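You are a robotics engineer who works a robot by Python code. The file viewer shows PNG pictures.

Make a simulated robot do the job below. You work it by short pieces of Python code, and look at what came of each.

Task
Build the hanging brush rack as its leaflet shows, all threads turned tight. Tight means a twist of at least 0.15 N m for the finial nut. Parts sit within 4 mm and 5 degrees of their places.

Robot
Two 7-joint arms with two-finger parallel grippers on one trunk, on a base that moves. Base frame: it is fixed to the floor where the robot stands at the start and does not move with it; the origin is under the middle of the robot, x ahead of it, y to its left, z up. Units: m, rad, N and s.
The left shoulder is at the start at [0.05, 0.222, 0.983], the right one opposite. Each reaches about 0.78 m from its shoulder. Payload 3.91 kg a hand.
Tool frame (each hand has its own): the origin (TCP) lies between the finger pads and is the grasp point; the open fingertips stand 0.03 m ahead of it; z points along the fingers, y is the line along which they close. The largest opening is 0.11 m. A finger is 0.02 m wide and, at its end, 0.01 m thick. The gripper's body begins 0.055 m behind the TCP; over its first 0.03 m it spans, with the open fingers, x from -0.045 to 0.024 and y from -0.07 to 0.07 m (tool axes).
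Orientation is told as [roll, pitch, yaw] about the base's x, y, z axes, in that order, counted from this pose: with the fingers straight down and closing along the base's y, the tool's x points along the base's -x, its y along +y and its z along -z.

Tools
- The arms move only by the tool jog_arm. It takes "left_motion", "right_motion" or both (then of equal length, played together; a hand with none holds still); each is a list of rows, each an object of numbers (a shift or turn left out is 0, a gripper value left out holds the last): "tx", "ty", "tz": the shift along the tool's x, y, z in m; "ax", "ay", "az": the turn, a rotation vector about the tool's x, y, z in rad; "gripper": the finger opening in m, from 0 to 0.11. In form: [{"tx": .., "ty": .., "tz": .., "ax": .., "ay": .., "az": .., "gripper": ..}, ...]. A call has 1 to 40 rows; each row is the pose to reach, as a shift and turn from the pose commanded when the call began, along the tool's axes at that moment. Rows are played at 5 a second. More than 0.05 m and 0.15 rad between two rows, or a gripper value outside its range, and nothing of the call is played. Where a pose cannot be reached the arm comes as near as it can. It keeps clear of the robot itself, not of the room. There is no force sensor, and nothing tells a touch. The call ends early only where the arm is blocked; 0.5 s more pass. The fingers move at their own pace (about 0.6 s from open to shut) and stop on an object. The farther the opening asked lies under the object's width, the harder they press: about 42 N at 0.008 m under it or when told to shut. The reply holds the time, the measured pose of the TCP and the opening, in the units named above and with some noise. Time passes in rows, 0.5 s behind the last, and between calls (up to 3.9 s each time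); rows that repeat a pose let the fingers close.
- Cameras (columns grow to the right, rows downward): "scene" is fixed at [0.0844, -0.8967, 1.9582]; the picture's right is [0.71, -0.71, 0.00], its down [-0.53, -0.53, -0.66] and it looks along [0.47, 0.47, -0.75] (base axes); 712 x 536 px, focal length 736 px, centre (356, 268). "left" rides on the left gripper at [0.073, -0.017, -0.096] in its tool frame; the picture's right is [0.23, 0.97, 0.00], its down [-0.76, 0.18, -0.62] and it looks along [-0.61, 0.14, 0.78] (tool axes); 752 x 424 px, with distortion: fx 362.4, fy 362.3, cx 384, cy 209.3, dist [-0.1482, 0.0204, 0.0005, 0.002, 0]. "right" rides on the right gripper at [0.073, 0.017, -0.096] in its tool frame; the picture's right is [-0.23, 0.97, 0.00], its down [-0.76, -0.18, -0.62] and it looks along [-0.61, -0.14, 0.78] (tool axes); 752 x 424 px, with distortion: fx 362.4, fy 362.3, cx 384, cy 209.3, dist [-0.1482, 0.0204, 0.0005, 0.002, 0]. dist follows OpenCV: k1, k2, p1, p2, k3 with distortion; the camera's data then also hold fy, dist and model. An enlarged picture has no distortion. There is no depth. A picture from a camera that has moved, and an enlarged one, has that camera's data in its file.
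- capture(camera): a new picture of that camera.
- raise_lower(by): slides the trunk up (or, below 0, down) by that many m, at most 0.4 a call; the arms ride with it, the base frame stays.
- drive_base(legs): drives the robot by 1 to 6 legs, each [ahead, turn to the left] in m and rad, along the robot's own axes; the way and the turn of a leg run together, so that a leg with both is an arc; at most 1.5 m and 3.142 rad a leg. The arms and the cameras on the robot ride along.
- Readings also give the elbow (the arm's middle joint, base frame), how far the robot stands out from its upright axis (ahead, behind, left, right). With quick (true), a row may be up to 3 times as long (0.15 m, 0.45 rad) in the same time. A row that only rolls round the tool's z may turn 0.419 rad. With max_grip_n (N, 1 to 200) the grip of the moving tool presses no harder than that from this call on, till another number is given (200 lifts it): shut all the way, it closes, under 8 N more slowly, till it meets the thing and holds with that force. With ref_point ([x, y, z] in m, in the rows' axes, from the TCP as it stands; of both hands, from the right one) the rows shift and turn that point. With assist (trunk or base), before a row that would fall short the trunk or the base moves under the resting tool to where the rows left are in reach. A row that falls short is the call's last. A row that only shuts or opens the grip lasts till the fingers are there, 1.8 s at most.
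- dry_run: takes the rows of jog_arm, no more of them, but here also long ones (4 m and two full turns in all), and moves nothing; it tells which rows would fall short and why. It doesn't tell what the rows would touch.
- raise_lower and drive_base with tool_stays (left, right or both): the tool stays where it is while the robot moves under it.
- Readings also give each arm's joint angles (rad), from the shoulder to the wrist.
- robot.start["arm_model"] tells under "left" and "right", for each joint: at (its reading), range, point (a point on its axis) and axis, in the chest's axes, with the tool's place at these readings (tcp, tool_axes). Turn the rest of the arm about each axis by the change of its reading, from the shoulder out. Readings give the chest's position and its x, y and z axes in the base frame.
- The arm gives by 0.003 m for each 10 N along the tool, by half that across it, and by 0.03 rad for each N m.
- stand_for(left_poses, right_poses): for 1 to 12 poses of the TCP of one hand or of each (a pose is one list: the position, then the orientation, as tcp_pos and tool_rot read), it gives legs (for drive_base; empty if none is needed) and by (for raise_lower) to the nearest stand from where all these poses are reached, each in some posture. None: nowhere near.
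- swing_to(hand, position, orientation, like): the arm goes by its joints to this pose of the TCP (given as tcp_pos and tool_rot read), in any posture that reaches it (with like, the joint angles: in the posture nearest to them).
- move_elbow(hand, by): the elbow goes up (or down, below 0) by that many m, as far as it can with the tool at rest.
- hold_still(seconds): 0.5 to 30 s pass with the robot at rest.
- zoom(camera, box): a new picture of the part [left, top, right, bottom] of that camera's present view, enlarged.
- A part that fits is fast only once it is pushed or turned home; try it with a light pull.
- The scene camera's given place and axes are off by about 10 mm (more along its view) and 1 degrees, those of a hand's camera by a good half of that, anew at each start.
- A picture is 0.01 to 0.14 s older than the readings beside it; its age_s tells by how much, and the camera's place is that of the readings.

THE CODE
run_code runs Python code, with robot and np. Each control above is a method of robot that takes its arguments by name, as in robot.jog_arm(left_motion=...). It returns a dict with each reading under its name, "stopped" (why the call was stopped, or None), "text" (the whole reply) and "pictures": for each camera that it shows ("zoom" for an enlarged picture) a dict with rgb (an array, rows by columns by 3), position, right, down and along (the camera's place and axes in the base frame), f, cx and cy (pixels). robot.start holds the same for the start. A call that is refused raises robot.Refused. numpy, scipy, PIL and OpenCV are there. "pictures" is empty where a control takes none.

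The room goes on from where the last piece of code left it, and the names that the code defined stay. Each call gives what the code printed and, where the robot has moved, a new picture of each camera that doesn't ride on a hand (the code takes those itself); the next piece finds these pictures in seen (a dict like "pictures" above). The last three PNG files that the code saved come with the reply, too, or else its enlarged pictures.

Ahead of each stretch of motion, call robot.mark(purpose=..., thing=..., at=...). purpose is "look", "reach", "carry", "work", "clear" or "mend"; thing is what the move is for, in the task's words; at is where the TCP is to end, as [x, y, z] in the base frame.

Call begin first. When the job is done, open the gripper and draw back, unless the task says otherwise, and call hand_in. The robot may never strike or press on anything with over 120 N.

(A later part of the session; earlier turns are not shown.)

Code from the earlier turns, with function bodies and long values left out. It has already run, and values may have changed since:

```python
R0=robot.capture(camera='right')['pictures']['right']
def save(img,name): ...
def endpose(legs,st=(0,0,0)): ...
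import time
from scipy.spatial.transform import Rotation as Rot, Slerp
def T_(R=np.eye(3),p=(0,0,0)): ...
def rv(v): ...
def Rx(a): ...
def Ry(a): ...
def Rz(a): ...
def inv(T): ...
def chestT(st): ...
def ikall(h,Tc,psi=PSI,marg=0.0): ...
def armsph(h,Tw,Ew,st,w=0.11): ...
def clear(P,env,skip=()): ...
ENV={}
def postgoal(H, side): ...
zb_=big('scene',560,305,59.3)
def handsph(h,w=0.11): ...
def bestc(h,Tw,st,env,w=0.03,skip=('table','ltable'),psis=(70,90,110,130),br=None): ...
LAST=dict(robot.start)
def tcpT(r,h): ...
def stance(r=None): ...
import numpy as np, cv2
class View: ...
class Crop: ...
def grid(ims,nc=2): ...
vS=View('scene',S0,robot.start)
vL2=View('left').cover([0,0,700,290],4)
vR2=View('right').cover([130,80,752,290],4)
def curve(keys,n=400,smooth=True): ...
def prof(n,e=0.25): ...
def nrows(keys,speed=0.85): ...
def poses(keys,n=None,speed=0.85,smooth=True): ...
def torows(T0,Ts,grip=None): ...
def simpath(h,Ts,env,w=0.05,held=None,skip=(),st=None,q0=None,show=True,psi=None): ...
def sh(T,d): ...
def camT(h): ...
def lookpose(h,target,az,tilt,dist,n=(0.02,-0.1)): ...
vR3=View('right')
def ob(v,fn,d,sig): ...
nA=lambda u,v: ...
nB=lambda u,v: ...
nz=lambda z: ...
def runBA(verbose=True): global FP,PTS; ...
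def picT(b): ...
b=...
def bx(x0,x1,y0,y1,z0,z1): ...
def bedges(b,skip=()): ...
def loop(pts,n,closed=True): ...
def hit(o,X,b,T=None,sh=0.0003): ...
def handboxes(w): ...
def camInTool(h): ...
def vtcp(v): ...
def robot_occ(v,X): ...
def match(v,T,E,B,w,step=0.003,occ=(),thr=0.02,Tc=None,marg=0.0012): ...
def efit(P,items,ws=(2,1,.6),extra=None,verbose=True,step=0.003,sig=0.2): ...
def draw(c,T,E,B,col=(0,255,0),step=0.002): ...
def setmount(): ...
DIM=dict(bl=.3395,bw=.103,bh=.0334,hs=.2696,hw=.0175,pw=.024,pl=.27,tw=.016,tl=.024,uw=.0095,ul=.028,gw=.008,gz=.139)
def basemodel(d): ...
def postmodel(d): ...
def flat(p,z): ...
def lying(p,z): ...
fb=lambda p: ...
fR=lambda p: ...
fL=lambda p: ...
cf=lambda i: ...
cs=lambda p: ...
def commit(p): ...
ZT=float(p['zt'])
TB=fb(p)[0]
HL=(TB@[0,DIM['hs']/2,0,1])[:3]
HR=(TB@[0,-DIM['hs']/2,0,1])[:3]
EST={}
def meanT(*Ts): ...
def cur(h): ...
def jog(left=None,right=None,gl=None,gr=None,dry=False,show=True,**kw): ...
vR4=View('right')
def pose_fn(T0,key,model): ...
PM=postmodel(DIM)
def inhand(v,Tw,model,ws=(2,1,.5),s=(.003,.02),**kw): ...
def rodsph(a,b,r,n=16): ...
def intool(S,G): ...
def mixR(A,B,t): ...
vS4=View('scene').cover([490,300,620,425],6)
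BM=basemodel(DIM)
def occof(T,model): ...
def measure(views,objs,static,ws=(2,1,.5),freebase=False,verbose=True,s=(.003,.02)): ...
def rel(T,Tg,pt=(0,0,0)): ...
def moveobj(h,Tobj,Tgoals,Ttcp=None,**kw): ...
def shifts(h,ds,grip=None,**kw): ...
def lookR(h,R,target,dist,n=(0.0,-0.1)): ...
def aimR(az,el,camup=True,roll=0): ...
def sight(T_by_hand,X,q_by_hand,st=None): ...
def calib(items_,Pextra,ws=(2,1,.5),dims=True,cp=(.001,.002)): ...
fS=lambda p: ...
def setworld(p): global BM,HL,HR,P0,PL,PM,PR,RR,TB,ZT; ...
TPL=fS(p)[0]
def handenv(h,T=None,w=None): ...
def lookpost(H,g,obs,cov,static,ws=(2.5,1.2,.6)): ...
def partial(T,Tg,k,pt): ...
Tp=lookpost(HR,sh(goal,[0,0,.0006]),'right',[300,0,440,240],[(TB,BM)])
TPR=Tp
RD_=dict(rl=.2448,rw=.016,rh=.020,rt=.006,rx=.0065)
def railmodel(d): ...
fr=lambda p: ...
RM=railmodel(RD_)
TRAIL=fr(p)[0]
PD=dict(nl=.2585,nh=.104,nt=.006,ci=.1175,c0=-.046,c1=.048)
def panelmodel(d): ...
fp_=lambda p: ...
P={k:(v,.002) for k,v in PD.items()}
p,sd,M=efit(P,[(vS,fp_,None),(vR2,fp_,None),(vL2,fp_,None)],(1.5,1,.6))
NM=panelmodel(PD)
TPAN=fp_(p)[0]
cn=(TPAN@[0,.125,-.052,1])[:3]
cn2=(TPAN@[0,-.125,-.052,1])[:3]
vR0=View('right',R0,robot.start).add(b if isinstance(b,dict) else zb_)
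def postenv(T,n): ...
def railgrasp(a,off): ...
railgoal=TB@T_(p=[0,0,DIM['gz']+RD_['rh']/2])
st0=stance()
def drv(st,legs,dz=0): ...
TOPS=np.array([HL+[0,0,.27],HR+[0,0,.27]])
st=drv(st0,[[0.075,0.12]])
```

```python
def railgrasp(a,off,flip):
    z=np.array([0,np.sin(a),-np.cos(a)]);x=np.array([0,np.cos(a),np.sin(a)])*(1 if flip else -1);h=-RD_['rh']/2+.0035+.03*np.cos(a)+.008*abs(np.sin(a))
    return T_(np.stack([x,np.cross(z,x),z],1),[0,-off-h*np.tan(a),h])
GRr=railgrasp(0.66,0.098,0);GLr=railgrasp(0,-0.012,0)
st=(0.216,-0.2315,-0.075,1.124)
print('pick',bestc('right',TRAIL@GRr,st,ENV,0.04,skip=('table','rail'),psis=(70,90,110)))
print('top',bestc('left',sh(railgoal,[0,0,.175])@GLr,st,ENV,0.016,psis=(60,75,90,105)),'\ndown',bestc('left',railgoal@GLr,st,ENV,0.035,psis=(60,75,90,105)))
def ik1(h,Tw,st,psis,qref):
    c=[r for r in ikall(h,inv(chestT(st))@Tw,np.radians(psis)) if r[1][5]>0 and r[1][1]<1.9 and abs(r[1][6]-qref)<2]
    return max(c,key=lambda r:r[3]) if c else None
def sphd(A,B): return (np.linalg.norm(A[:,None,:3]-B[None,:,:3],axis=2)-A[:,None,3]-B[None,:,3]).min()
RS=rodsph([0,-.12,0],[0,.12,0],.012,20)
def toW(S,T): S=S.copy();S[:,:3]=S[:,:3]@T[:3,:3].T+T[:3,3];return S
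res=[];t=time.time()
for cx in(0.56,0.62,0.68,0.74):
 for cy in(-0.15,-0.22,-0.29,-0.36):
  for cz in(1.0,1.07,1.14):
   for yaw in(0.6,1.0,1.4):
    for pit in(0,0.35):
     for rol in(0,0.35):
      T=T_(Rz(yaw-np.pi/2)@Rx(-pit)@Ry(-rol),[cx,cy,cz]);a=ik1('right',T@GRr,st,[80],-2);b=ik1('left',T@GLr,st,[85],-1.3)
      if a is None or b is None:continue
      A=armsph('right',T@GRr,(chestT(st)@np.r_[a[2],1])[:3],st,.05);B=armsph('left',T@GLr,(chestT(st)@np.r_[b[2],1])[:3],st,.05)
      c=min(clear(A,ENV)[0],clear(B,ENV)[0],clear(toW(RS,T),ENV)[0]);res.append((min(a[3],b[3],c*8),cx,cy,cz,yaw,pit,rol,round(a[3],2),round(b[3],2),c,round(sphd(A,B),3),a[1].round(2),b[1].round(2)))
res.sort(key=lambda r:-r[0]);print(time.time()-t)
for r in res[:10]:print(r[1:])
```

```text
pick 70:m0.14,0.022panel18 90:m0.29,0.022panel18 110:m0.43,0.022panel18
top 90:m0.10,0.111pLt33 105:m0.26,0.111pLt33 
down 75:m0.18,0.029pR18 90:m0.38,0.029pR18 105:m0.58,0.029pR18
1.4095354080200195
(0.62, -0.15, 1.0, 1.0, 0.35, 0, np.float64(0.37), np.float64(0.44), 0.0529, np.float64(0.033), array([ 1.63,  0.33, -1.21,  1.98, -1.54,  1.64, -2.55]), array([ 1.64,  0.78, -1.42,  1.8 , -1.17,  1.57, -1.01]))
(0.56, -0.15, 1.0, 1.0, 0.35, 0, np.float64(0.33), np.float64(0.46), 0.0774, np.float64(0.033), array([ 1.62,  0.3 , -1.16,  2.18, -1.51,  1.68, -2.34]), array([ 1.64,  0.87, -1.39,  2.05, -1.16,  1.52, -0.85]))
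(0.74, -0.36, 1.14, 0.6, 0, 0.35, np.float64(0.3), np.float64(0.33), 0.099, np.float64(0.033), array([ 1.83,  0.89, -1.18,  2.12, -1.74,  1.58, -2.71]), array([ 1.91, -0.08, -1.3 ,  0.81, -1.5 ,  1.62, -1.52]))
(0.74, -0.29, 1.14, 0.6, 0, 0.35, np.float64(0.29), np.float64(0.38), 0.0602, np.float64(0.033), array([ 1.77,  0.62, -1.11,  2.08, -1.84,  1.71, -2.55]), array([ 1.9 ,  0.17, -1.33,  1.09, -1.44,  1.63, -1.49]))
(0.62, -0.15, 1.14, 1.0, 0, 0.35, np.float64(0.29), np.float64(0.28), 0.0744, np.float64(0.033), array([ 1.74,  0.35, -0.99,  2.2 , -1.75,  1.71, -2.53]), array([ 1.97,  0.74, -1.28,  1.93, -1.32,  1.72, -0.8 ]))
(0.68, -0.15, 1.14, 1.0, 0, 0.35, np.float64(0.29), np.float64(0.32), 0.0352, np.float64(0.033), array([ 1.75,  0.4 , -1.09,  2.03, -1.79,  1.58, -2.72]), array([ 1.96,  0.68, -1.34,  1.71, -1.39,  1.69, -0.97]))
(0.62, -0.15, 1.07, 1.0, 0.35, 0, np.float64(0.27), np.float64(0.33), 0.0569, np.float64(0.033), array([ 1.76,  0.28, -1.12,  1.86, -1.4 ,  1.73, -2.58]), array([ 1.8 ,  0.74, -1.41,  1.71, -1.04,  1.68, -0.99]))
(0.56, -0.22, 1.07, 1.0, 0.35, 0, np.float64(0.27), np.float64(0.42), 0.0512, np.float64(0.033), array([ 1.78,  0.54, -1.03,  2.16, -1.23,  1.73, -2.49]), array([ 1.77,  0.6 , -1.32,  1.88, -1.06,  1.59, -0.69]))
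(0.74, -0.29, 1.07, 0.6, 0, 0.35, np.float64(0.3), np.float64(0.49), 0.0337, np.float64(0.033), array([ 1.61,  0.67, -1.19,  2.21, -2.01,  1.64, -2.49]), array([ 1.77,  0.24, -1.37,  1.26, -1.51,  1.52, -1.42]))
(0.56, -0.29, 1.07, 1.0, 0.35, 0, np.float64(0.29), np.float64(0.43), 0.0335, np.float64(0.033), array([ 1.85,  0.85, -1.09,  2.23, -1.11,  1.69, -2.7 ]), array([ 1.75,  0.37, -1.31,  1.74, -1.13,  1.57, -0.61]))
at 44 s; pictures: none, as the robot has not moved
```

```python
GLr=railgrasp(-0.17,-0.006,0)
print('top',bestc('left',sh(railgoal,[0,0,.168])@GLr,st,ENV,0.016,psis=(60,75,90,105)),'\ndown',bestc('left',railgoal@GLr,st,ENV,0.035,psis=(60,75,90,105)))
THO=T_(Rz(1.1-np.pi/2)@Rx(-0.2),[0.585,-0.165,1.03])
print('HO right',bestc('right',THO@GRr,st,ENV,0.04,psis=(60,70,80,90)),'\nHO left',bestc('left',THO@GLr,st,ENV,0.04,psis=(70,80,90,100)),clear(toW(RS,THO),ENV))
g0=sh(tcpT(LAST,'left'),[0,0,0]);preHO=THO@GLr@T_(p=[0,0,-0.06])
kL=[g0,g0@T_(p=[0,0,-0.06]),preHO];gRa=TRAIL@GRr;preRa=sh(gRa,[-0.04,0,0.055]);g0r=cur('right')
kR=[g0r,T_(mixR(g0r,preRa,0.5),[0.70,-0.52,0.95]),preRa];n=max(nrows(kR),nrows(kL));pR=poses(kR,n);pL=poses(kL,n)
o=simpath('left',pL,ENV,0.06);o=simpath('right',pR+[gRa],ENV,0.06,skip=('table','rail'));print(jog(pL,pR,dry=True))
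```

```text
top 75:m0.07,0.109pLt24 90:m0.24,0.109pLt24 105:m0.40,0.109pLt24 
down 60:m0.12,0.015pLt11 75:m0.32,0.019pLt11 90:m0.52,0.028pLt12 105:m0.63,0.036pLt12
HO right 60:m0.19,0.087pR39 70:m0.31,0.087pR39 80:m0.31,0.087pR39 90:m0.31,0.087pR39 
HO left 70:m0.27,0.061pR36 80:m0.40,0.061pR36 90:m0.53,0.061pR36 100:m0.58,0.061pR36 (0.0787, 'pR', 8)
  left 0 [ 0.67  -0.214  1.043] [ 1.73  0.76 -1.61  1.73 -0.94  1.   -0.75] psi92 m0.78 (0.0132, 'pR', 39) 
  left 3 [ 0.673 -0.195  1.063] [ 1.78  0.8  -1.62  1.72 -0.88  1.05 -0.79] psi92 m0.80 (0.0174, 'pR', 39) 
  left 6 [ 0.67  -0.161  1.092] [ 1.82  0.87 -1.56  1.7  -0.85  1.18 -0.82] psi89 m0.81 (0.0416, 'pR', 39) 
  left 9 [ 0.654 -0.144  1.102] [ 1.88  0.88 -1.57  1.71 -0.85  1.31 -0.85] psi89 m0.70 (0.0542, 'pR', 39) 
  left 12 [ 0.638 -0.137  1.106] [ 1.91  0.86 -1.56  1.74 -0.88  1.41 -0.86] psi89 m0.59 (0.0595, 'pR', 39) 
  left 15 [ 0.62  -0.133  1.108] [ 1.93  0.84 -1.53  1.77 -0.91  1.5  -0.87] psi89 m0.50 (0.0621, 'pR', 39) 
  left 18 [ 0.606 -0.132  1.108] [ 1.94  0.82 -1.51  1.81 -0.93  1.58 -0.86] psi89 m0.43 (0.0659, 'pR', 39) 
  left 20 [ 0.602 -0.132  1.108] [ 1.94  0.81 -1.5   1.82 -0.94  1.59 -0.86] psi89 m0.41 (0.0673, 'pR', 39) 
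  right 0 [ 0.723 -0.359  0.981] [ 1.2   0.66 -1.13  1.28 -0.87  1.26 -1.3 ] psi71 m0.75 (0.0864, 'pR', 39) 
  right 3 [ 0.712 -0.395  0.979] [ 1.25  0.72 -1.14  1.31 -0.97  1.37 -1.42] psi72 m0.64 (0.1167, 'leaf', 26) 
  right 6 [ 0.702 -0.452  0.969] [ 1.34  0.82 -1.23  1.37 -1.11  1.45 -1.67] psi77 m0.56 (0.1268, 'leaf', 26) 
  right 9 [ 0.7   -0.51   0.953] [ 1.4   0.93 -1.32  1.46 -1.29  1.43 -1.93] psi81 m0.58 (0.1262, 'leaf', 33) 
  right 12 [ 0.708 -0.564  0.929] [ 1.42  1.04 -1.41  1.56 -1.51  1.28 -2.17] psi86 m0.72 (0.1035, 'leaf', 33) 
  right 15 [ 0.732 -0.609  0.892] [ 1.37  1.08 -1.49  1.57 -1.77  1.05 -2.38] psi90 m0.62 (0.0718, 'leaf', 33) 
  right 18 [ 0.759 -0.641  0.858] [ 1.31  1.08 -1.56  1.5  -1.99  0.79 -2.51] psi95 m0.49 (0.0647, 'leaf', 33) 
  right 21 [ 0.807 -0.649  0.793] [ 1.21  0.86 -1.6   1.14 -1.97  0.58 -2.66] psi98 m0.34 (0.0225, 'panel', 18) 
every row is in reach
at 44 s; pictures: scene
```

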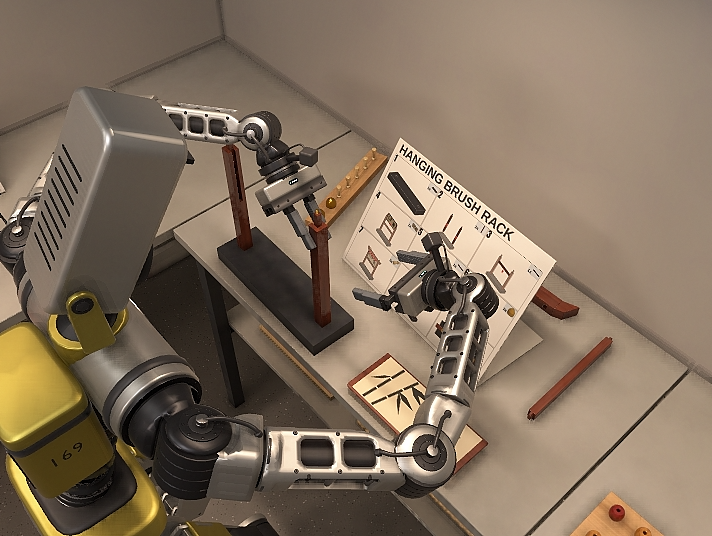

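```python
GLr=railgrasp(-0.08,0.0,0);THO=T_(Rz(1.1-np.pi/2)@Rx(-0.25),[0.585,-0.165,1.03]);preHO=THO@GLr@T_(p=[0,0,-0.06])
robot.mark(purpose="clear",thing="post",at=preHO[:3,3].round(3).tolist())
r=shifts('left',[(0,0,3.5),(0,0,7),(0,0,7)],[0,0,0.055])
g0=cur('left');g0r=cur('right')
kL=[g0,g0@T_(p=[0,0,-0.06]),preHO];kR=[g0r,T_(mixR(g0r,preRa,0.5),[0.70,-0.52,0.95]),preRa];n=max(nrows(kR),nrows(kL));pR=poses(kR,n)
pL=poses(kL,12);pL+=[pL[-1]]*(n-12)
robot.mark(purpose="reach",thing="rail",at=gRa[:3,3].round(3).tolist())
r=jog(pL,pR,gr=0.04)
vR9=View('right').cover([270,0,480,260],4);vS9=View('scene').around([HL,HL+[0,0,.31],HR,HR+[0,0,.31]],6,12)
Tr=inhand(vR9,TRAIL,RM,(3,1.5,.6));print((inv(TRAIL)@Tr)[:3,3])
save(np.hstack([draw(vR9.crop([0.03,-0.25],1100,(800,760)),Tr,*RM).im,cv2.resize(vR9.base['rgb'],(1348,760))[:,200:1100]]),'a.png')
```

```text
t 45.0 stopped None base [0.2174, -0.2313, -0.075] chest [0.2155, -0.2314, 1.1248] out [0.595, 0.293, 0.472, 0.46]
  left [0.67, -0.2166, 1.0409] [0.01, 0.783, 1.489] w 0.0542 q [1.723, 0.745, -1.607, 1.724, -0.944, 0.998, -0.745] psi 92
  right [0.7243, -0.3541, 0.9806] [-0.01, 1.125, -1.532] w 0.1099 q [1.192, 0.651, -1.133, 1.281, -0.86, 1.241, -1.281] psi 71
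   err left [ 0.4 -0.3 -7. ] [ 7.  7. -0.]
t 49.7 stopped None base [0.2174, -0.2313, -0.075] chest [0.2155, -0.2314, 1.1252] out [0.609, 0.293, 0.476, 0.534]
  left [0.5995, -0.1395, 1.1079] [-0.003, 0.328, 1.095] w 0.0542 q [2.009, 0.775, -1.573, 1.829, -0.934, 1.564, -0.852] psi 93
  right [0.7691, -0.6513, 0.8452] [0.001, -0.665, -0.046] w 0.04 q [1.121, 1.061, -1.36, 1.466, -2.1, 0.761, -2.597] psi 90
   err left [ 2.1  1.1 -2.2] [ 0. -3. -4.]
   err right [ 2.1 -1.8 -2.5] [ 1. -5.  4.]
fit [('right', 96, 96, 0.06)]
shift [-0.697   2.0288 -0.052   6.3227  4.0452  0.5107] sd [ 0.1142  1.2362  0.6243  2.8551 11.5289  0.8315]
[-0.0007  0.002  -0.0001]
at 50 s; pictures: scene, a.png
```

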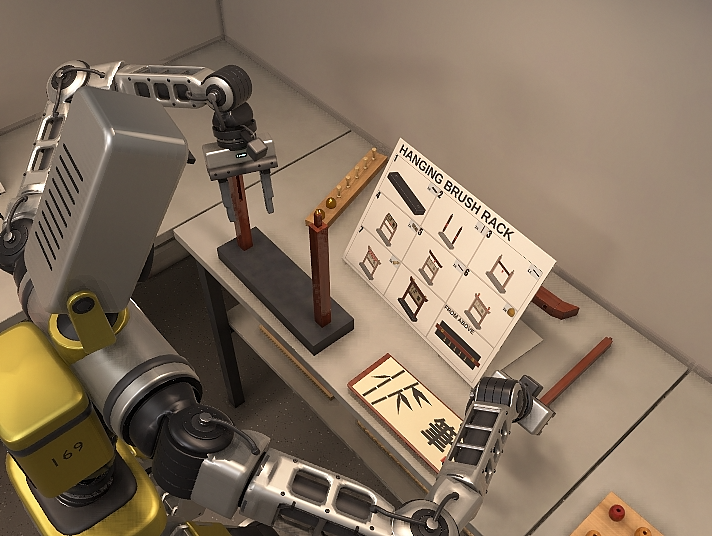

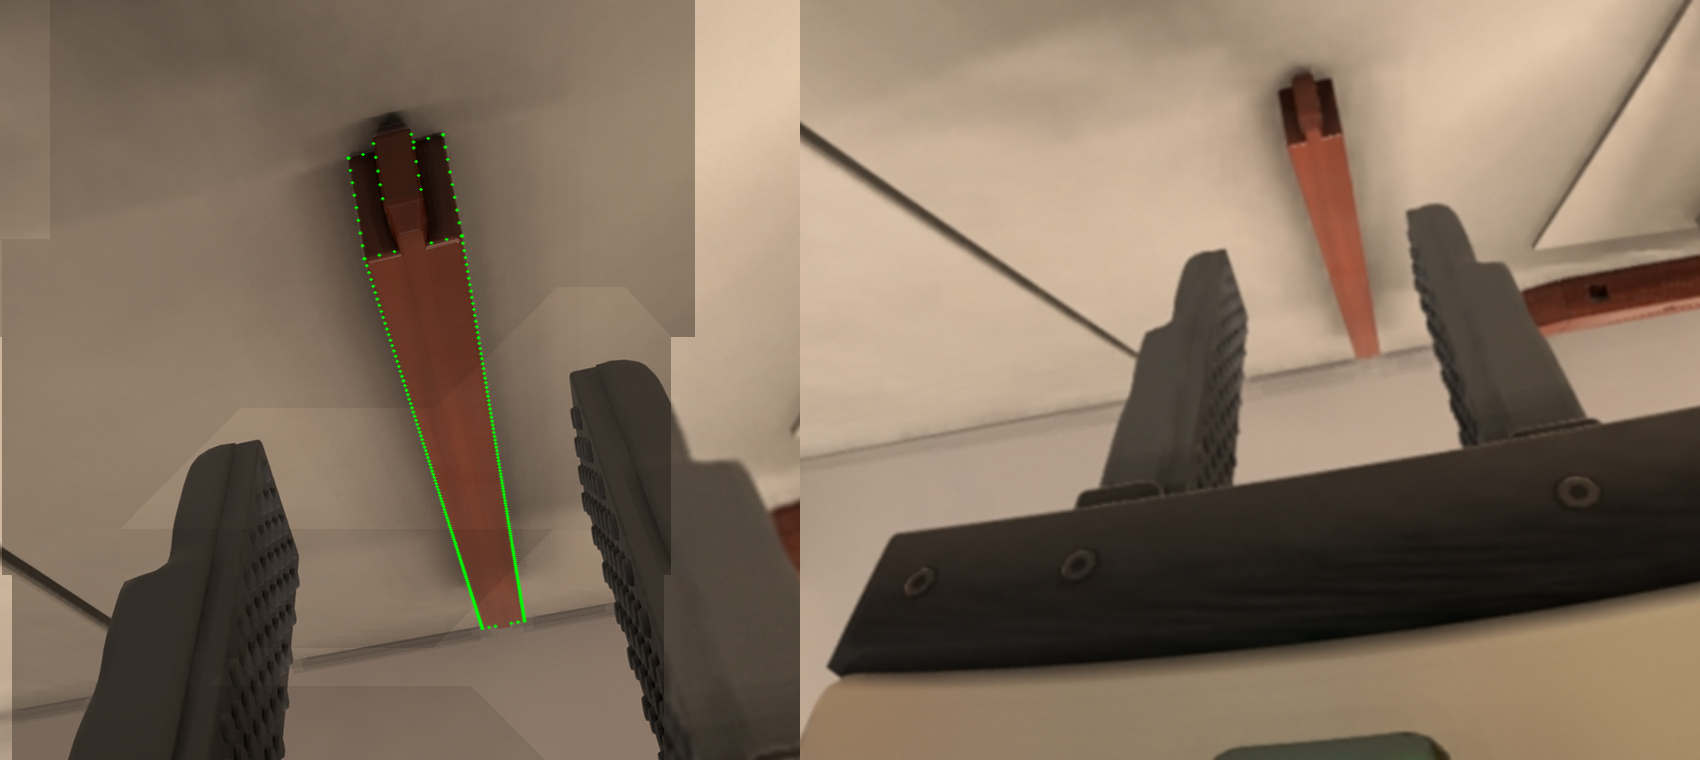

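```python
vR9.cover([490,110,720,200],6)
measure([vR9],{},[(TRAIL,RM)],(2.5,1.2,.6))
EST['right']=vtcp(vR9);print(EST['right'][:3,3],tcpT(LAST,'right')[:3,3])
pR=poses([EST['right'],gRa],speed=0.45)
r=jog(right=pR+[gRa]*4,gr=[0.04]*len(pR)+[0.032,0.02,0.013,0.0])
vR10=View('right').cover([270,0,480,260],4)
Tr=inhand(vR10,TRAIL,RM,(3,1.5,.6));print((inv(TRAIL)@Tr)[:3,3]);GRm=meanT(inv(Tr)@vtcp(vR10),inv(TRAIL)@tcpT(LAST,'right'));print(GRm,GRr)
save(draw(vR10.crop([0.03,-0.25],1100,(800,760)),Tr,*RM).im,'a.png')
ENV.pop('rail');E2={**ENV,**handenv('left')}
g0=cur('right');g1=THO@GRm
keys=[g0,sh(g0,[-0.01,-0.003,0.055]),T_(mixR(g0,g1,0.1),[0.66,-0.62,0.96]),T_(mixR(g0,g1,0.62),[0.535,-0.46,1.04]),T_(mixR(g0,g1,0.95),[0.53,-0.34,1.06]),g1]
pR=poses(keys);o=simpath('right',pR,E2,0.016,held=intool(RS,GRm),skip=('table',));print([x[3][:2] for x in o]);print(jog(right=pR,dry=True))
```

```text
fit [('right', 96, 96, 0.1)]
 view right [-0.7  -0.3  -0.22  0.56 -0.42 -0.24]
[ 0.7686 -0.6504  0.8459] [ 0.7691 -0.6513  0.8452]
t 52.3 stopped None base [0.2174, -0.2313, -0.075] chest [0.2155, -0.2314, 1.1252] out [0.646, 0.293, 0.476, 0.5]
  left [0.5995, -0.1395, 1.1079] [-0.001, 0.328, 1.095] w 0.0542 q [2.009, 0.775, -1.573, 1.829, -0.934, 1.564, -0.852] psi 93
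  right [0.8053, -0.6485, 0.7925] [0.003, -0.653, -0.047] w 0.0152 q [1.082, 0.867, -1.379, 1.155, -2.046, 0.656, -2.723] psi 89
   err right [-1.7  1.  -0.2] [3. 7. 4.]
fit [('right', 50, 50, 0.05)]
shift [-0.662  -1.7628  0.2803 -4.5886  0.2591 -2.3798] sd [ 0.6072  1.4632  1.8369 14.8139 14.6805  4.7858]
[-0.0007 -0.0018  0.0003]
[[ 0.0026 -1.     -0.0041 -0.0005]
 [-0.7928 -0.0046  0.6094 -0.1166]
 [-0.6095  0.0017 -0.7928  0.0221]
 [ 0.      0.      0.      1.    ]] [[-0.     -1.      0.      0.    ]
 [-0.79    0.      0.6131 -0.1156]
 [-0.6131  0.     -0.79    0.0226]
 [ 0.      0.      0.      1.    ]]
  right 0 [ 0.805 -0.649  0.803] [ 1.1   0.88 -1.38  1.18 -2.04  0.68 -2.72] psi89 m0.28 (0.0337, 'panel', 18) (0.0625, 'wall', 19)
  right 2 [ 0.795 -0.651  0.848] [ 1.16  0.97 -1.36  1.32 -2.03  0.78 -2.69] psi88 m0.31 (0.079, 'panel', 18) (0.0719, 'wall', 19)
  right 4 [ 0.744 -0.644  0.905] [ 1.22  1.17 -1.34  1.64 -2.02  0.91 -2.62] psi88 m0.38 (0.1043, 'leaf', 33) (0.0871, 'leaf', 9)
  right 6 [ 0.675 -0.626  0.95 ] [ 1.23  1.38 -1.26  1.96 -1.96  1.01 -2.6 ] psi88 m0.40 (0.1437, 'panel', 33) (0.0553, 'leaf', 16)
  right 8 [ 0.612 -0.587  0.99 ] [ 1.14  1.52 -1.05  2.22 -1.81  1.12 -2.67] psi86 m0.30 (0.183, 'panel', 33) (0.0193, 'leaf', 19)
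  right 10 [ 0.561 -0.527  1.019] [ 0.91  1.51 -0.65  2.4  -1.64  1.27 -2.75] psi82 m0.11 (0.2126, 'panel', 39) (0.0992, 'leaf', 19)
  right 12 [ 0.535 -0.458  1.041] [ 1.11  1.24 -0.67  2.46 -1.54  1.53 -2.73] psi71 m0.05 (0.2221, 'pR', 33) (0.0666, 'pR', 19)
  right 14 [ 0.531 -0.391  1.052] [ 1.28  0.92 -0.8   2.39 -1.5   1.67 -2.73] psi67 m0.12 (0.1738, 'pR', 39) (-0.012, 'pR', 18)
  right 16 [ 0.531 -0.315  1.066] [ 1.4   0.61 -0.92  2.28 -1.51  1.72 -2.66] psi67 m0.23 (0.1156, 'left_cam', 17) (0.054, 'pR', 12)
  right 18 [ 0.535 -0.271  1.077] [ 1.47  0.44 -0.97  2.18 -1.54  1.73 -2.61] psi68 m0.28 (0.0722, 'left_cam', 17) (0.044, 'left_fing', 12)
  right 19 [ 0.536 -0.261  1.08 ] [ 1.48  0.4  -0.98  2.15 -1.55  1.73 -2.6 ] psi68 m0.27 (0.0623, 'left_cam', 17) (0.0388, 'left_fing', 11)
[(0.0625, 'wall'), (0.0651, 'wall'), (0.0719, 'wall'), (0.0912, 'wall'), (0.0871, 'leaf'), (0.0744, 'leaf'), (0.0553, 'leaf'), (0.0248, 'leaf'), (0.0193, 'leaf'), (0.0595, 'leaf'), (0.0992, 'leaf'), (0.1305, 'pR'), (0.0666, 'pR'), (0.0093, 'pR'), (-0.012, 'pR'), (0.03, 'pR'), (0.054, 'pR'), (0.0528, 'left_fing'), (0.044, 'left_fing'), (0.0388, 'left_fing')]
every row is in reach
at 52 s; pictures: scene, a.png
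```

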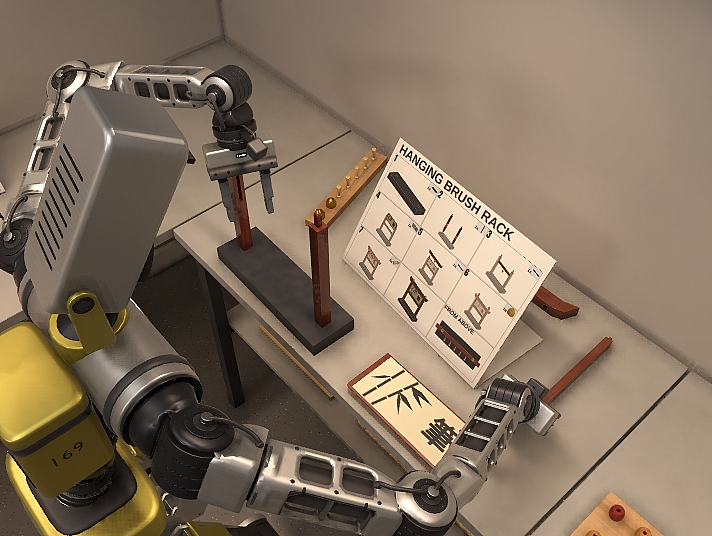

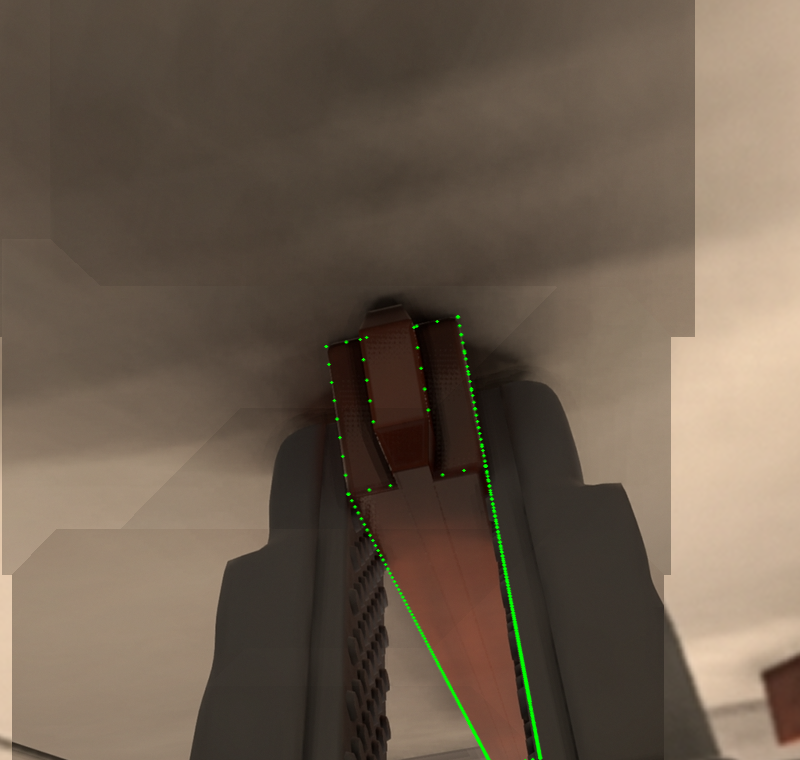

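```python
class Env:
    def __init__(s,env,skip=()):
        s.k=[k for k in env if k not in skip];s.R=np.array([env[k][0][:3,:3] for k in s.k]);s.p=np.array([env[k][0][:3,3] for k in s.k]);s.h=np.array([env[k][1] for k in s.k])
    def d(s,P):
        q=np.abs(np.einsum('bnj,bjk->bnk',P[None,:,:3]-s.p[:,None],s.R))-s.h[:,None]
        return (np.linalg.norm(np.maximum(q,0),axis=2)+np.minimum(q.max(2),0)-P[None,:,3]).min()
def bodyenv(st):
    C=chestT(st);return {'head':(C@T_(p=[0.01,0,0.27]),np.array([.085,.065,.16])),'chest':(C@T_(p=[0.0,0,-0.1]),np.array([.115,.13,.19]))}
def optpath(h,pre,vias,post,env,w,held=None,skip=('table','ltable'),st=None,q0=None,psis=(80,),want=0.05,iters=250,sig=(0.02,0.08),seed=0,mm=0.25,ends=(0.1,0.1)):
    st=st or stance();C=chestT(st);Ci=inv(C);EV=Env(env,skip);BV=Env(bodyenv(st));q0=np.array(q0 if q0 is not None else LAST[h+'_joint angles']);rng=np.random.default_rng(seed);HS=handsph(h,w)
    def keys(x): return pre+[T_(rv(d[3:])@T[:3,:3],T[:3,3]+d[:3]) for T,d in zip(vias,x)]+post
    def cost(x,det=False):
        p,R,d=curve(keys(x),80);u=np.linspace(0,d[-1],26);Rm=Slerp(d,R)(np.clip(u,0,d[-1])).as_matrix();pp=np.stack([np.interp(u,d,p[:,i]) for i in range(3)],1)
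        c=d[-1]*0.03+np.sum(np.diff(pp,2,axis=0)**2)*60+np.sum(np.diff(Rm,2,axis=0)**2)*3;q=q0;mc=9;mq=9
        for i in range(26):
            T=T_(Rm[i],pp[i]);S=ikall(h,Ci@T,np.radians(psis),-0.6);f=min(1,(i/25+1e-3)/ends[0],(1-i/25+1e-3)/ends[1])
            if not S:c+=3;continue
            S=[r for r in S if r[1][5]*q0[5]>0 and r[1][1]<2.0] or S
            ps,q_,E,m=min(S,key=lambda r:np.sum((r[1][3:]-q[3:])**2));c+=max(0,np.abs(q_-q)[3:].max()-.5)*(i>0);q=q_
            P=armsph(h,T,(C@np.r_[E,1])[:3],st,w);b=BV.d(P[14:])
            if held is not None:H=toW(held,T);P=np.vstack([P,H]);b=min(b,BV.d(H))
            cl=EV.d(P);c+=(max(0,want*f-cl)/0.02)**2+(max(0,0.04-b)/0.02)**2+(max(0,mm-m)/0.15)**2
            if f>=1:mc=min(mc,cl)
            mq=min(mq,m)
        return (c,mc,mq,d[-1]) if det else c
    x=np.zeros((len(vias),6));c=cost(x);s=1;S=np.array([sig[0]]*3+[sig[1]]*3)
    for it in range(iters):
        y=x+rng.normal(size=x.shape)*S*s*(rng.random(x.shape)<0.4);cy=cost(y)
        if cy<c:x,c=y,cy;s=min(s*1.3,1.5)
        else:s=max(s*0.96,0.2)
    print('opt',np.round(cost(x,True),3));return keys(x)
t=time.time()
vias=[T_(mixR(g0,g1,0.05),[0.66,-0.63,0.96]),T_(mixR(g0,g1,0.7),[0.56,-0.53,1.04]),T_(mixR(g0,g1,1.2),[0.54,-0.36,1.06])]
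keys=optpath('right',[g0,sh(g0,[-0.01,-0.003,0.05])],vias,[g1],E2,0.016,intool(RS,GRm),want=0.04,iters=400,mm=0.15);print(time.time()-t)
pR=poses(keys);o=simpath('right',pR,E2,0.016,held=intool(RS,GRm),skip=('table',));print([x[3][:2] for x in o]);print(jog(right=pR,dry=True))
```

```text
opt [14.961  0.075  0.016 24.949]
13.634142398834229
  right 0 [ 0.804 -0.649  0.801] [ 1.1   0.88 -1.38  1.18 -2.04  0.67 -2.72] psi89 m0.28 (0.0319, 'panel', 18) (0.0626, 'wall', 19)
  right 5 [ 0.748 -0.639  0.893] [ 1.16  1.17 -1.35  1.69 -2.22  0.81 -2.38] psi89 m0.62 (0.0954, 'leaf', 33) (0.0906, 'leaf', 7)
  right 9 [ 0.617 -0.597  0.964] [ 1.43  1.6  -1.73  2.41 -2.83  0.88 -1.65] psi97 m0.03 (0.1626, 'panel', 39) (0.1044, 'leaf', 19)
  right 10 [ 0.609 -0.595  0.967] [ 1.49  1.68 -1.78  2.41 -2.76  0.72 -1.82] psi97 m0.10 (0.1667, 'panel', 39) (0.0865, 'leaf', 19)
  right 15 [ 0.593 -0.591  0.974] [ 1.43  1.79 -1.63  2.18  1.91 -0.45 -0.54] psi97 m0.33 (0.1727, 'panel', 33) (0.1134, 'leaf', 19)
  right 20 [ 0.574 -0.586  0.982] [ 1.79  1.62 -1.83  1.9   2.28 -1.1  -1.19] psi91 m0.58 (0.1787, 'panel', 39) (0.1088, 'pR', 19)
  right 25 [ 0.472 -0.476  1.052] [ 1.86  1.38 -1.41  2.36  2.11 -1.58 -0.12] psi82 m0.15 (0.2648, 'panel', 39) (0.0984, 'pR', 19)
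  right 30 [ 0.468 -0.309  1.084] [ 2.03  0.62 -1.43  2.25  2.13 -1.45  0.56] psi100 m0.26 (0.1095, 'left_cam', 17) (0.099, 'left_fing', 13)
  right 35 [ 0.536 -0.261  1.08 ] [ 1.99  0.56 -1.5   2.15  1.85 -1.25  0.47] psi100 m0.36 (0.0623, 'left_cam', 17) (0.0388, 'left_fing', 11)
[(0.0626, 'wall'), (0.0645, 'wall'), (0.0683, 'wall'), (0.0769, 'wall'), (0.0932, 'panel'), (0.0906, 'leaf'), (0.0893, 'leaf'), (0.093, 'leaf'), (0.1044, 'leaf'), (0.1044, 'leaf'), (0.0865, 'leaf'), (0.0755, 'leaf'), (0.0761, 'leaf'), (0.0862, 'leaf'), (0.0988, 'leaf'), (0.1134, 'leaf'), (0.1299, 'leaf'), (0.1484, 'leaf'), (0.1464, 'pR'), (0.1238, 'pR'), (0.1088, 'pR'), (0.0998, 'pR'), (0.0893, 'pR'), (0.0842, 'pR'), (0.0873, 'pR'), (0.0984, 'pR'), (0.1151, 'pR'), (0.1334, 'pR'), (0.1438, 'pR'), (0.1275, 'left_fing'), (0.099, 'left_fing'), (0.077, 'left_fing'), (0.0617, 'left_fing'), (0.051, 'left_fing'), (0.0436, 'left_fing'), (0.0388, 'left_fing')]
right hand would fall short: row 23, 24, 25, 26, 27, 28, 29, 30, 31, 32, 33, 34, 35, 36 (row 23: joint 2, 5 at its end (1 is at the shoulder); short by 0.007 m and 0.035 rad; another posture of the arm reaches the last pose; with assist the robot looks for a place from which the rows are in reach)
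at 52 s; pictures: scene
```

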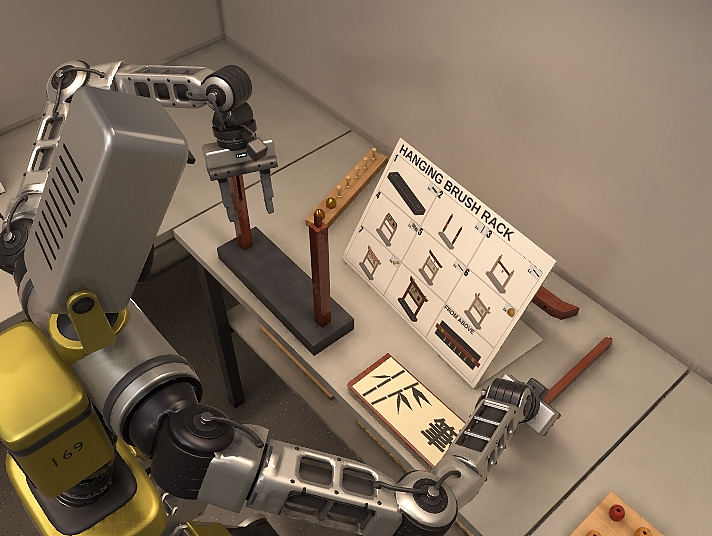

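```python
st=stance();res=[]
for cx in(0.68,0.72,0.76):
 for cy in(-0.26,-0.31,-0.36):
  for cz in(1.12,1.15):
   for yaw in(0.4,0.6,0.8,1.0):
    for pit in(0,0.15,0.3):
     for rol in(0,0.2,0.4):
      T=T_(Rz(yaw-np.pi/2)@Rx(-pit)@Ry(-rol),[cx,cy,cz]);a=ik1('right',T@GRm,st,[80],-2);b=ik1('left',T@GLr,st,[90],-1.3);b2=ik1('left',T@GLr@T_(p=[0,0,-.05]),st,[90],-1.3)
      if a is None or b is None or b2 is None:continue
      A=armsph('right',T@GRm,(chestT(st)@np.r_[a[2],1])[:3],st,.05);B=armsph('left',T@GLr,(chestT(st)@np.r_[b[2],1])[:3],st,.05)
      c=min(clear(A,ENV)[0],clear(B,ENV)[0],clear(toW(RS,T),ENV)[0]);res.append((min(a[3],b[3],b2[3],c*7,b2[1][3]-.4),cx,cy,cz,yaw,pit,rol,round(a[3],2),round(b2[3],2),c,round(sphd(A,B),3),a[1].round(2),b2[1].round(2)))
res.sort(key=lambda r:-r[0])
for r in res[:10]:print(r[1:])
```

```text
(0.76, -0.31, 1.12, 0.6, 0, 0.4, np.float64(0.35), np.float64(0.44), 0.0685, np.float64(0.034), array([ 1.72,  0.68, -1.16,  2.09, -1.92,  1.66, -2.63]), array([ 1.98,  0.16, -1.41,  0.97, -1.26,  1.57, -1.57]))
(0.72, -0.36, 1.15, 0.6, 0, 0.4, np.float64(0.32), np.float64(0.39), 0.0973, np.float64(0.034), array([ 1.84,  0.89, -1.14,  2.19, -1.72,  1.65, -2.68]), array([ 2.03,  0.03, -1.34,  0.94, -1.28,  1.62, -1.45]))
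(0.76, -0.31, 1.15, 0.6, 0, 0.4, np.float64(0.32), np.float64(0.37), 0.0833, np.float64(0.034), array([ 1.79,  0.66, -1.14,  2.03, -1.86,  1.69, -2.66]), array([ 2.03,  0.1 , -1.4 ,  0.85, -1.24,  1.63, -1.62]))
(0.72, -0.31, 1.12, 0.6, 0, 0.4, np.float64(0.27), np.float64(0.45), 0.0438, np.float64(0.034), array([ 1.72,  0.7 , -1.1 ,  2.22, -1.87,  1.74, -2.53]), array([ 1.98,  0.24, -1.38,  1.21, -1.26,  1.56, -1.41]))
(0.76, -0.26, 1.12, 0.6, 0, 0.4, np.float64(0.27), np.float64(0.44), 0.0472, np.float64(0.034), array([ 1.7 ,  0.49, -1.15,  2.03, -1.98,  1.74, -2.54]), array([ 2.  ,  0.31, -1.45,  1.1 , -1.21,  1.57, -1.6 ]))
(0.76, -0.36, 1.12, 0.6, 0, 0.4, np.float64(0.27), np.float64(0.38), 0.0971, np.float64(0.034), array([ 1.75,  0.86, -1.19,  2.12, -1.85,  1.57, -2.73]), array([ 1.98, -0.02, -1.39,  0.78, -1.3 ,  1.58, -1.59]))
(0.72, -0.26, 1.15, 0.8, 0, 0.4, np.float64(0.27), np.float64(0.39), 0.0369, np.float64(0.034), array([ 1.79,  0.65, -1.11,  2.09, -1.77,  1.62, -2.74]), array([ 2.06,  0.36, -1.38,  1.3 , -1.26,  1.61, -1.23]))
(0.72, -0.36, 1.12, 0.6, 0, 0.4, np.float64(0.26), np.float64(0.44), 0.0803, np.float64(0.034), array([ 1.76,  0.91, -1.14,  2.26, -1.79,  1.62, -2.65]), array([ 1.98,  0.08, -1.36,  1.05, -1.31,  1.56, -1.41]))
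(0.68, -0.31, 1.12, 0.6, 0.15, 0.2, np.float64(0.25), np.float64(0.25), 0.0395, np.float64(0.034), array([ 1.83,  0.71, -1.08,  2.13, -1.52,  1.76, -2.47]), array([ 2.  ,  0.12, -1.38,  1.  , -1.11,  1.76, -1.42]))
(0.72, -0.31, 1.15, 0.6, 0, 0.4, np.float64(0.24), np.float64(0.39), 0.0582, np.float64(0.034), array([ 1.79,  0.68, -1.08,  2.16, -1.8 ,  1.76, -2.56]), array([ 2.04,  0.2 , -1.37,  1.11, -1.23,  1.62, -1.45]))
at 52 s; pictures: none, as the robot has not moved
```

```python
THO=T_(Rz(0.6-np.pi/2)@Ry(-0.4),[0.745,-0.32,1.135]);g1=THO@GRm;preHO=THO@GLr@T_(p=[0,0,-0.055]);gl0=cur('left')
kR=[g0,sh(g0,[-0.01,-0.003,0.06]),T_(mixR(g0,g1,0.25),[0.71,-0.61,1.02]),T_(mixR(g0,g1,0.8),[0.655,-0.47,1.13]),g1]
kL=[gl0,T_(mixR(gl0,preHO,0.35),[0.635,-0.17,1.185]),preHO]
n=max(nrows(kR),nrows(kL));pR=poses(kR,n);nl=nrows(kL);pL=poses(kL,nl);pL+=[pL[-1]]*(n-nl);print(n,nl,preHO[:3,3])
o=simpath('right',pR,{**ENV,**handenv('left',preHO)},0.016,held=intool(RS,GRm),skip=('table',));print([x[3][:2] for x in o]);o=simpath('left',pL[:nl],ENV,0.054);print(jog(pL,pR,dry=True))
```

```text
16 8 [ 0.7328 -0.2909  1.2081]
  right 0 [ 0.804 -0.65   0.804] [ 1.1   0.89 -1.38  1.19 -2.04  0.68 -2.72] psi89 m0.28 (0.0344, 'panel', 18) (0.063, 'wall', 19)
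  right 2 [ 0.794 -0.651  0.856] [ 1.18  0.98 -1.36  1.33 -2.02  0.79 -2.69] psi88 m0.31 (0.0833, 'leaf', 26) (0.0726, 'wall', 19)
  right 4 [ 0.762 -0.642  0.931] [ 1.26  1.12 -1.3   1.59 -2.01  0.97 -2.67] psi85 m0.33 (0.0995, 'leaf', 33) (0.0823, 'leaf', 9)
  right 6 [ 0.722 -0.619  0.999] [ 1.35  1.23 -1.23  1.83 -1.96  1.13 -2.69] psi82 m0.31 (0.1417, 'leaf', 33) (0.0405, 'leaf', 15)
  right 8 [ 0.689 -0.578  1.061] [ 1.5   1.24 -1.2   2.   -1.89  1.3  -2.72] psi79 m0.28 (0.1903, 'leaf', 33) (0.0096, 'leaf', 19)
  right 9 [ 0.677 -0.548  1.086] [ 1.55  1.2  -1.17  2.06 -1.87  1.38 -2.73] psi77 m0.27 (0.1829, 'left_fing', 26) (0.0405, 'leaf', 19)
  right 10 [ 0.666 -0.515  1.108] [ 1.64  1.14 -1.18  2.11 -1.85  1.45 -2.73] psi77 m0.27 (0.1639, 'left_fing', 26) (0.0705, 'leaf', 19)
  right 12 [ 0.65  -0.441  1.141] [ 1.75  0.94 -1.17  2.15 -1.82  1.58 -2.68] psi79 m0.32 (0.1029, 'left_cam', 17) (0.0745, 'left_fing', 13)
  right 14 [ 0.644 -0.39   1.153] [ 1.8   0.77 -1.19  2.13 -1.83  1.63 -2.62] psi82 m0.37 (0.0659, 'left_cam', 17) (0.0414, 'left_fing', 11)
  right 15 [ 0.644 -0.378  1.155] [ 1.82  0.74 -1.21  2.12 -1.82  1.63 -2.61] psi83 m0.37 (0.0584, 'left_cam', 17) (0.0355, 'left_fing', 11)
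[(0.063, 'wall'), (0.0661, 'wall'), (0.0726, 'wall'), (0.0866, 'wall'), (0.0823, 'leaf'), (0.0649, 'leaf'), (0.0405, 'leaf'), (0.0067, 'leaf'), (0.0096, 'leaf'), (0.0405, 'leaf'), (0.0705, 'leaf'), (0.0974, 'leaf'), (0.0745, 'left_fing'), (0.0534, 'left_fing'), (0.0414, 'left_fing'), (0.0355, 'left_fing')]
  left 0 [ 0.604 -0.142  1.122] [ 2.04  0.76 -1.57  1.8  -0.93  1.58 -0.88] psi93 m0.42 (0.0652, 'pRt', 39) 
  left 1 [ 0.615 -0.151  1.154] [ 2.08  0.7  -1.54  1.7  -0.91  1.63 -0.95] psi93 m0.38 (0.0597, 'pRt', 39) 
  left 2 [ 0.632 -0.167  1.183] [ 2.11  0.61 -1.52  1.57 -0.94  1.66 -1.04] psi93 m0.35 (0.0652, 'pRt', 39) 
  left 3 [ 0.655 -0.191  1.195] [ 2.12  0.52 -1.52  1.46 -0.98  1.64 -1.16] psi95 m0.37 (0.07, 'pRt', 39) 
  left 4 [ 0.679 -0.22   1.202] [ 2.12  0.41 -1.52  1.33 -1.03  1.61 -1.28] psi96 m0.40 (0.0648, 'pRt', 33) 
  left 5 [ 0.703 -0.251  1.206] [ 2.11  0.3  -1.53  1.19 -1.07  1.57 -1.4 ] psi98 m0.43 (0.0644, 'pRt', 33) 
  left 6 [ 0.724 -0.278  1.208] [ 2.1   0.2  -1.55  1.05 -1.09  1.54 -1.51] psi99 m0.47 (0.0753, 'pRt', 33) 
  left 7 [ 0.733 -0.291  1.208] [ 2.09  0.15 -1.54  0.98 -1.11  1.53 -1.56] psi99 m0.47 (0.0837, 'pRt', 33) 
every row is in reach
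at 52 s; pictures: scene
```

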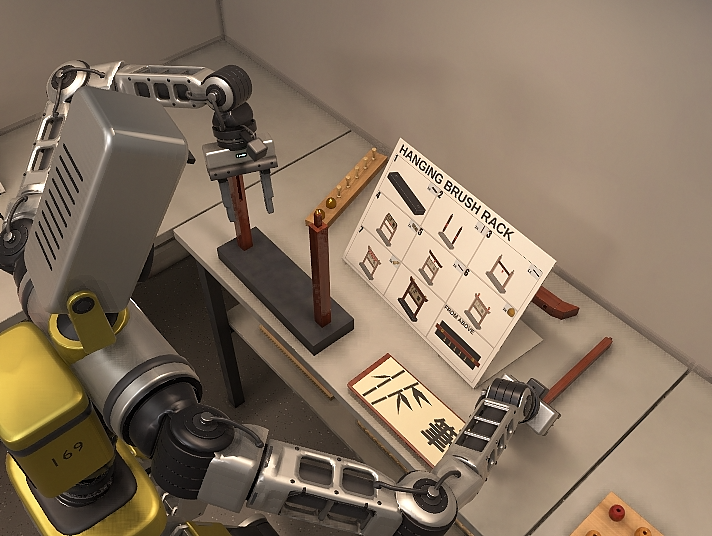

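```python
kR=[g0,sh(g0,[-0.01,-0.003,0.06]),T_(mixR(g0,g1,0.12),[0.725,-0.63,1.05]),T_(mixR(g0,g1,0.75),[0.66,-0.49,1.145]),g1]
n=nrows(kR);pR=poses(kR,n);pL=poses(kL,n-4);pL+=[pL[-1]]*4
o=simpath('right',pR,{**ENV,**handenv('left',preHO)},0.016,held=intool(RS,GRm),skip=('table',),show=False);mc=min(x[3][0] for x in o);print(mc,min(x[1] for x in o));d=jog(pL,pR,dry=True);print(d)
if mc>0.03 and d.startswith('every'):
    robot.mark(purpose="carry",thing="rail",at=g1[:3,3].round(3).tolist())
    r=jog(pL,pR,gl=0.045)
    vL11=View('left').cover([290,0,480,260],4);vR11=View('right').cover([270,0,480,260],4);Tr=vtcp(vR11)@inv(GRm)
    vS11=View('scene').around((Tr@np.array([[0,-.13,0,1],[0,.13,0,1]]).T).T[:,:3],6,12).around([HL,HL+[0,0,.31],HR,HR+[0,0,.31]],6,12)
    save(np.vstack([vL11.base['rgb'],vR11.base['rgb']]),'a.png')
    save(grid([draw(vL11.crop([0,-0.2],900,(800,700)),Tr,*RM),draw(vS11.at(Tr[:3,3],0.33,(800,700)),Tr,*RM)]),'b.png')
```

```text
0.0355 0.24108597110450525
every row is in reach
t 56.2 stopped None base [0.2174, -0.2313, -0.075] chest [0.2149, -0.2314, 1.1276] out [0.561, 0.293, 0.311, 0.475]
  left [0.7316, -0.2912, 1.2097] [-0.405, 0.076, 0.571] w 0.0447 q [2.056, 0.143, -1.475, 0.979, -1.171, 1.559, -1.543] psi 95
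  right [0.6452, -0.3786, 1.1516] [-0.492, -0.599, 0.896] w 0.0152 q [1.792, 0.733, -1.187, 2.126, -1.85, 1.642, -2.611] psi 82
   err left [-1.2 -0.3  1.6] [-4. -0.  2.]
   err right [ 1.6 -0.2 -3.6] [ 1. -6. -0.]
at 56 s; pictures: scene, a.png, b.png
```

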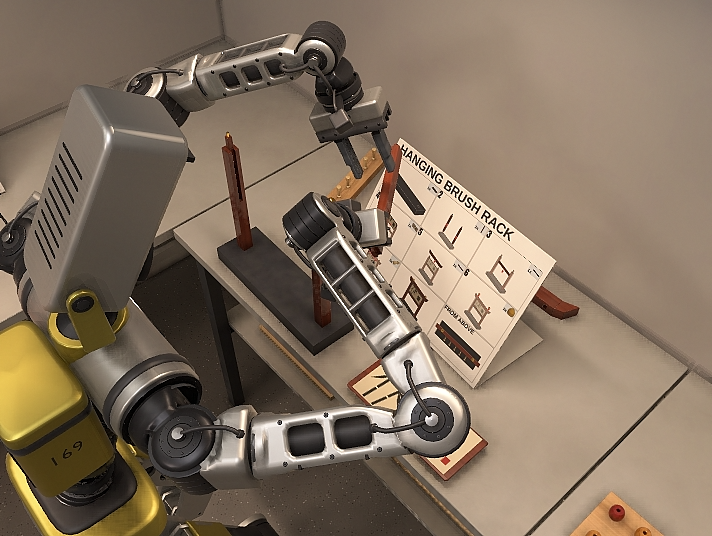

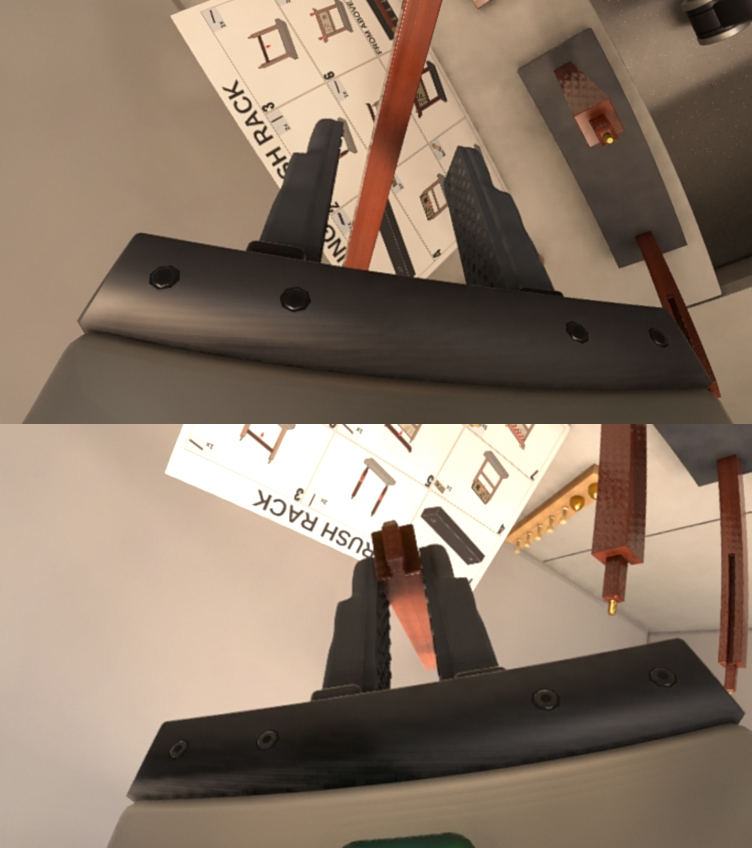

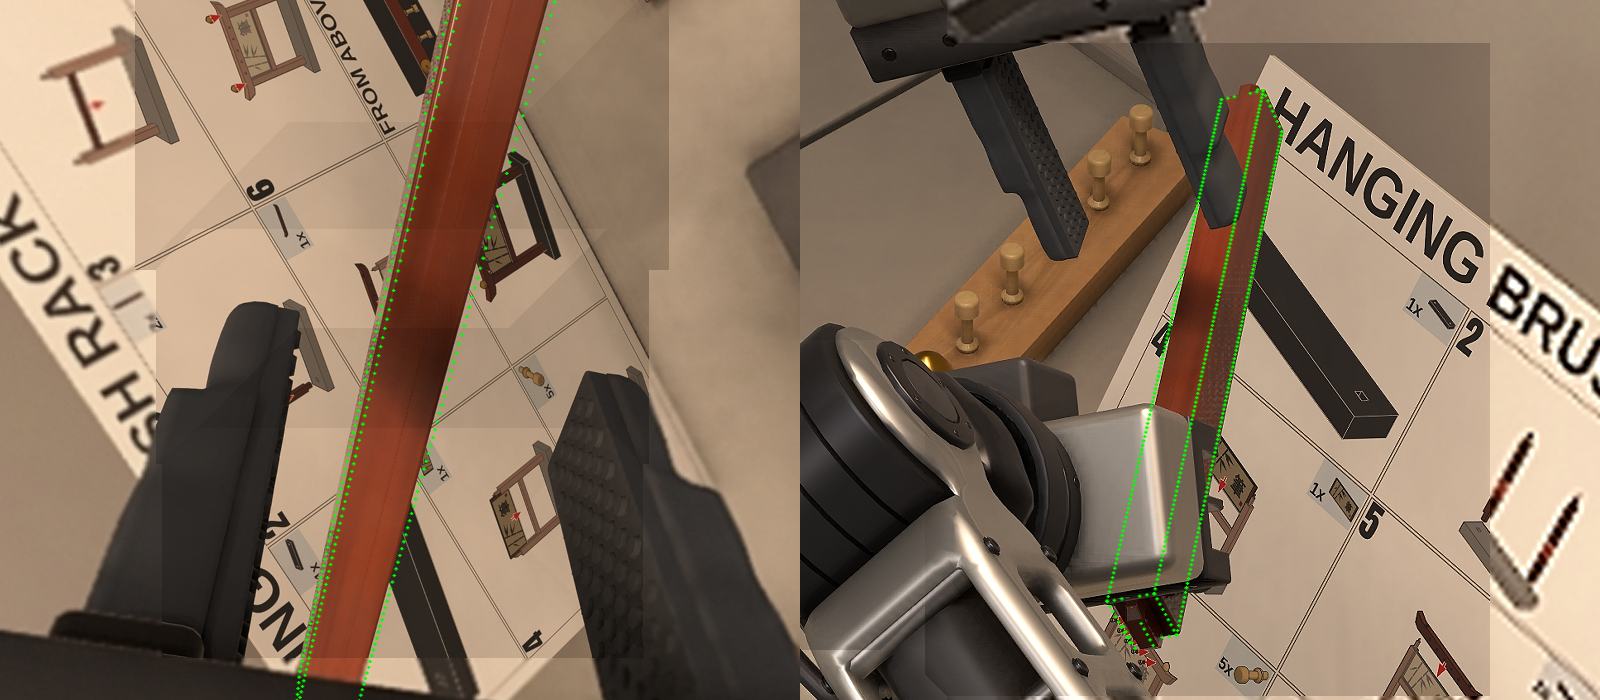

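```python
vL11.cover([510,20,700,270],4)
o=measure([vL11,vR11,vS11],{'rail':(Tr,RM),'pL':(TPL,PM),'pR':(TPR,PM)},[(TB,BM)],(3,1.5,.6));Tr=o['rail']
rel(o['pL'],postgoal(HL,-1),(0,0,.27));rel(o['pR'],postgoal(HR,1),(0,0,.27))
EST['left']=vtcp(vL11);g=Tr@GLr;print(inv(EST['left'])@g, inv(tcpT(LAST,'left'))@g)
pL=poses([EST['left'],g],speed=0.45)
robot.mark(purpose="reach",thing="rail",at=g[:3,3].round(3).tolist())
r=jog(left=pL+[g]*4,gl=[0.045]*len(pL)+[0.032,0.02,0.013,0.0])
vL12=View('left').cover([290,0,480,260],4);save(vL12.base,'a.png')
```

```text
fit [('left', 53, 53, 0.02), ('left', 29, 29, 0.03), ('left', 110, 110, 0.12), ('left', 164, 164, 0.07), ('right', 47, 47, 0.07), ('right', 0, 0, None), ('right', 0, 0, None), ('right', 0, 0, None), ('scene', 61, 61, 0.1), ('scene', 217, 217, 0.09), ('scene', 31, 31, 0.06), ('scene', 80, 80, 0.05)]
 view left [ 0.33  0.35  0.76 -0.32 -0.52  0.67]
 view right [-0.77  0.14  0.22 -0.09 -0.32 -0.09]
  rail shift [ 0.52  1.43 -0.77  1.77  2.47  1.75] sd [0.22 0.53 0.42 1.99 6.49 0.92]
  pL shift [-0.21  0.04 -0.09  0.04  0.98 -4.67] sd [0.27 0.14 0.37 0.83 1.21 5.84]
  pR shift [ 0.17 -0.   -0.12 -0.38 -5.05 -1.06] sd [0.17 0.14 0.4  0.97 1.19 7.86]
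  offset in rack axes mm [0.12 0.19 0.12] rot mrad [0.8 0.5 0.2]
  offset in rack axes mm [-0.17 -0.32  0.3 ] rot mrad [ 2.  -0.2  9.1]
[[ 1.     -0.0027 -0.007  -0.0034]
 [ 0.0027  1.      0.0031  0.001 ]
 [ 0.007  -0.0031  1.      0.057 ]
 [ 0.      0.      0.      1.    ]] [[ 1.     -0.0034 -0.008  -0.0039]
 [ 0.0034  1.      0.0042  0.0009]
 [ 0.008  -0.0042  1.      0.0578]
 [ 0.      0.      0.      1.    ]]
t 58.6 stopped None base [0.2174, -0.2313, -0.075] chest [0.215, -0.2313, 1.1276] out [0.573, 0.293, 0.304, 0.475]
  left [0.7442, -0.3099, 1.1565] [-0.402, 0.071, 0.571] w 0.0149 q [1.969, 0.127, -1.513, 1.031, -1.227, 1.457, -1.52] psi 96
  right [0.6456, -0.3789, 1.1519] [-0.49, -0.597, 0.894] w 0.0152 q [1.794, 0.733, -1.187, 2.122, -1.847, 1.646, -2.611] psi 82
   err left [ 0.9 -0.1  0.5] [-3.  2.  0.]
at 59 s; pictures: scene, a.png
```

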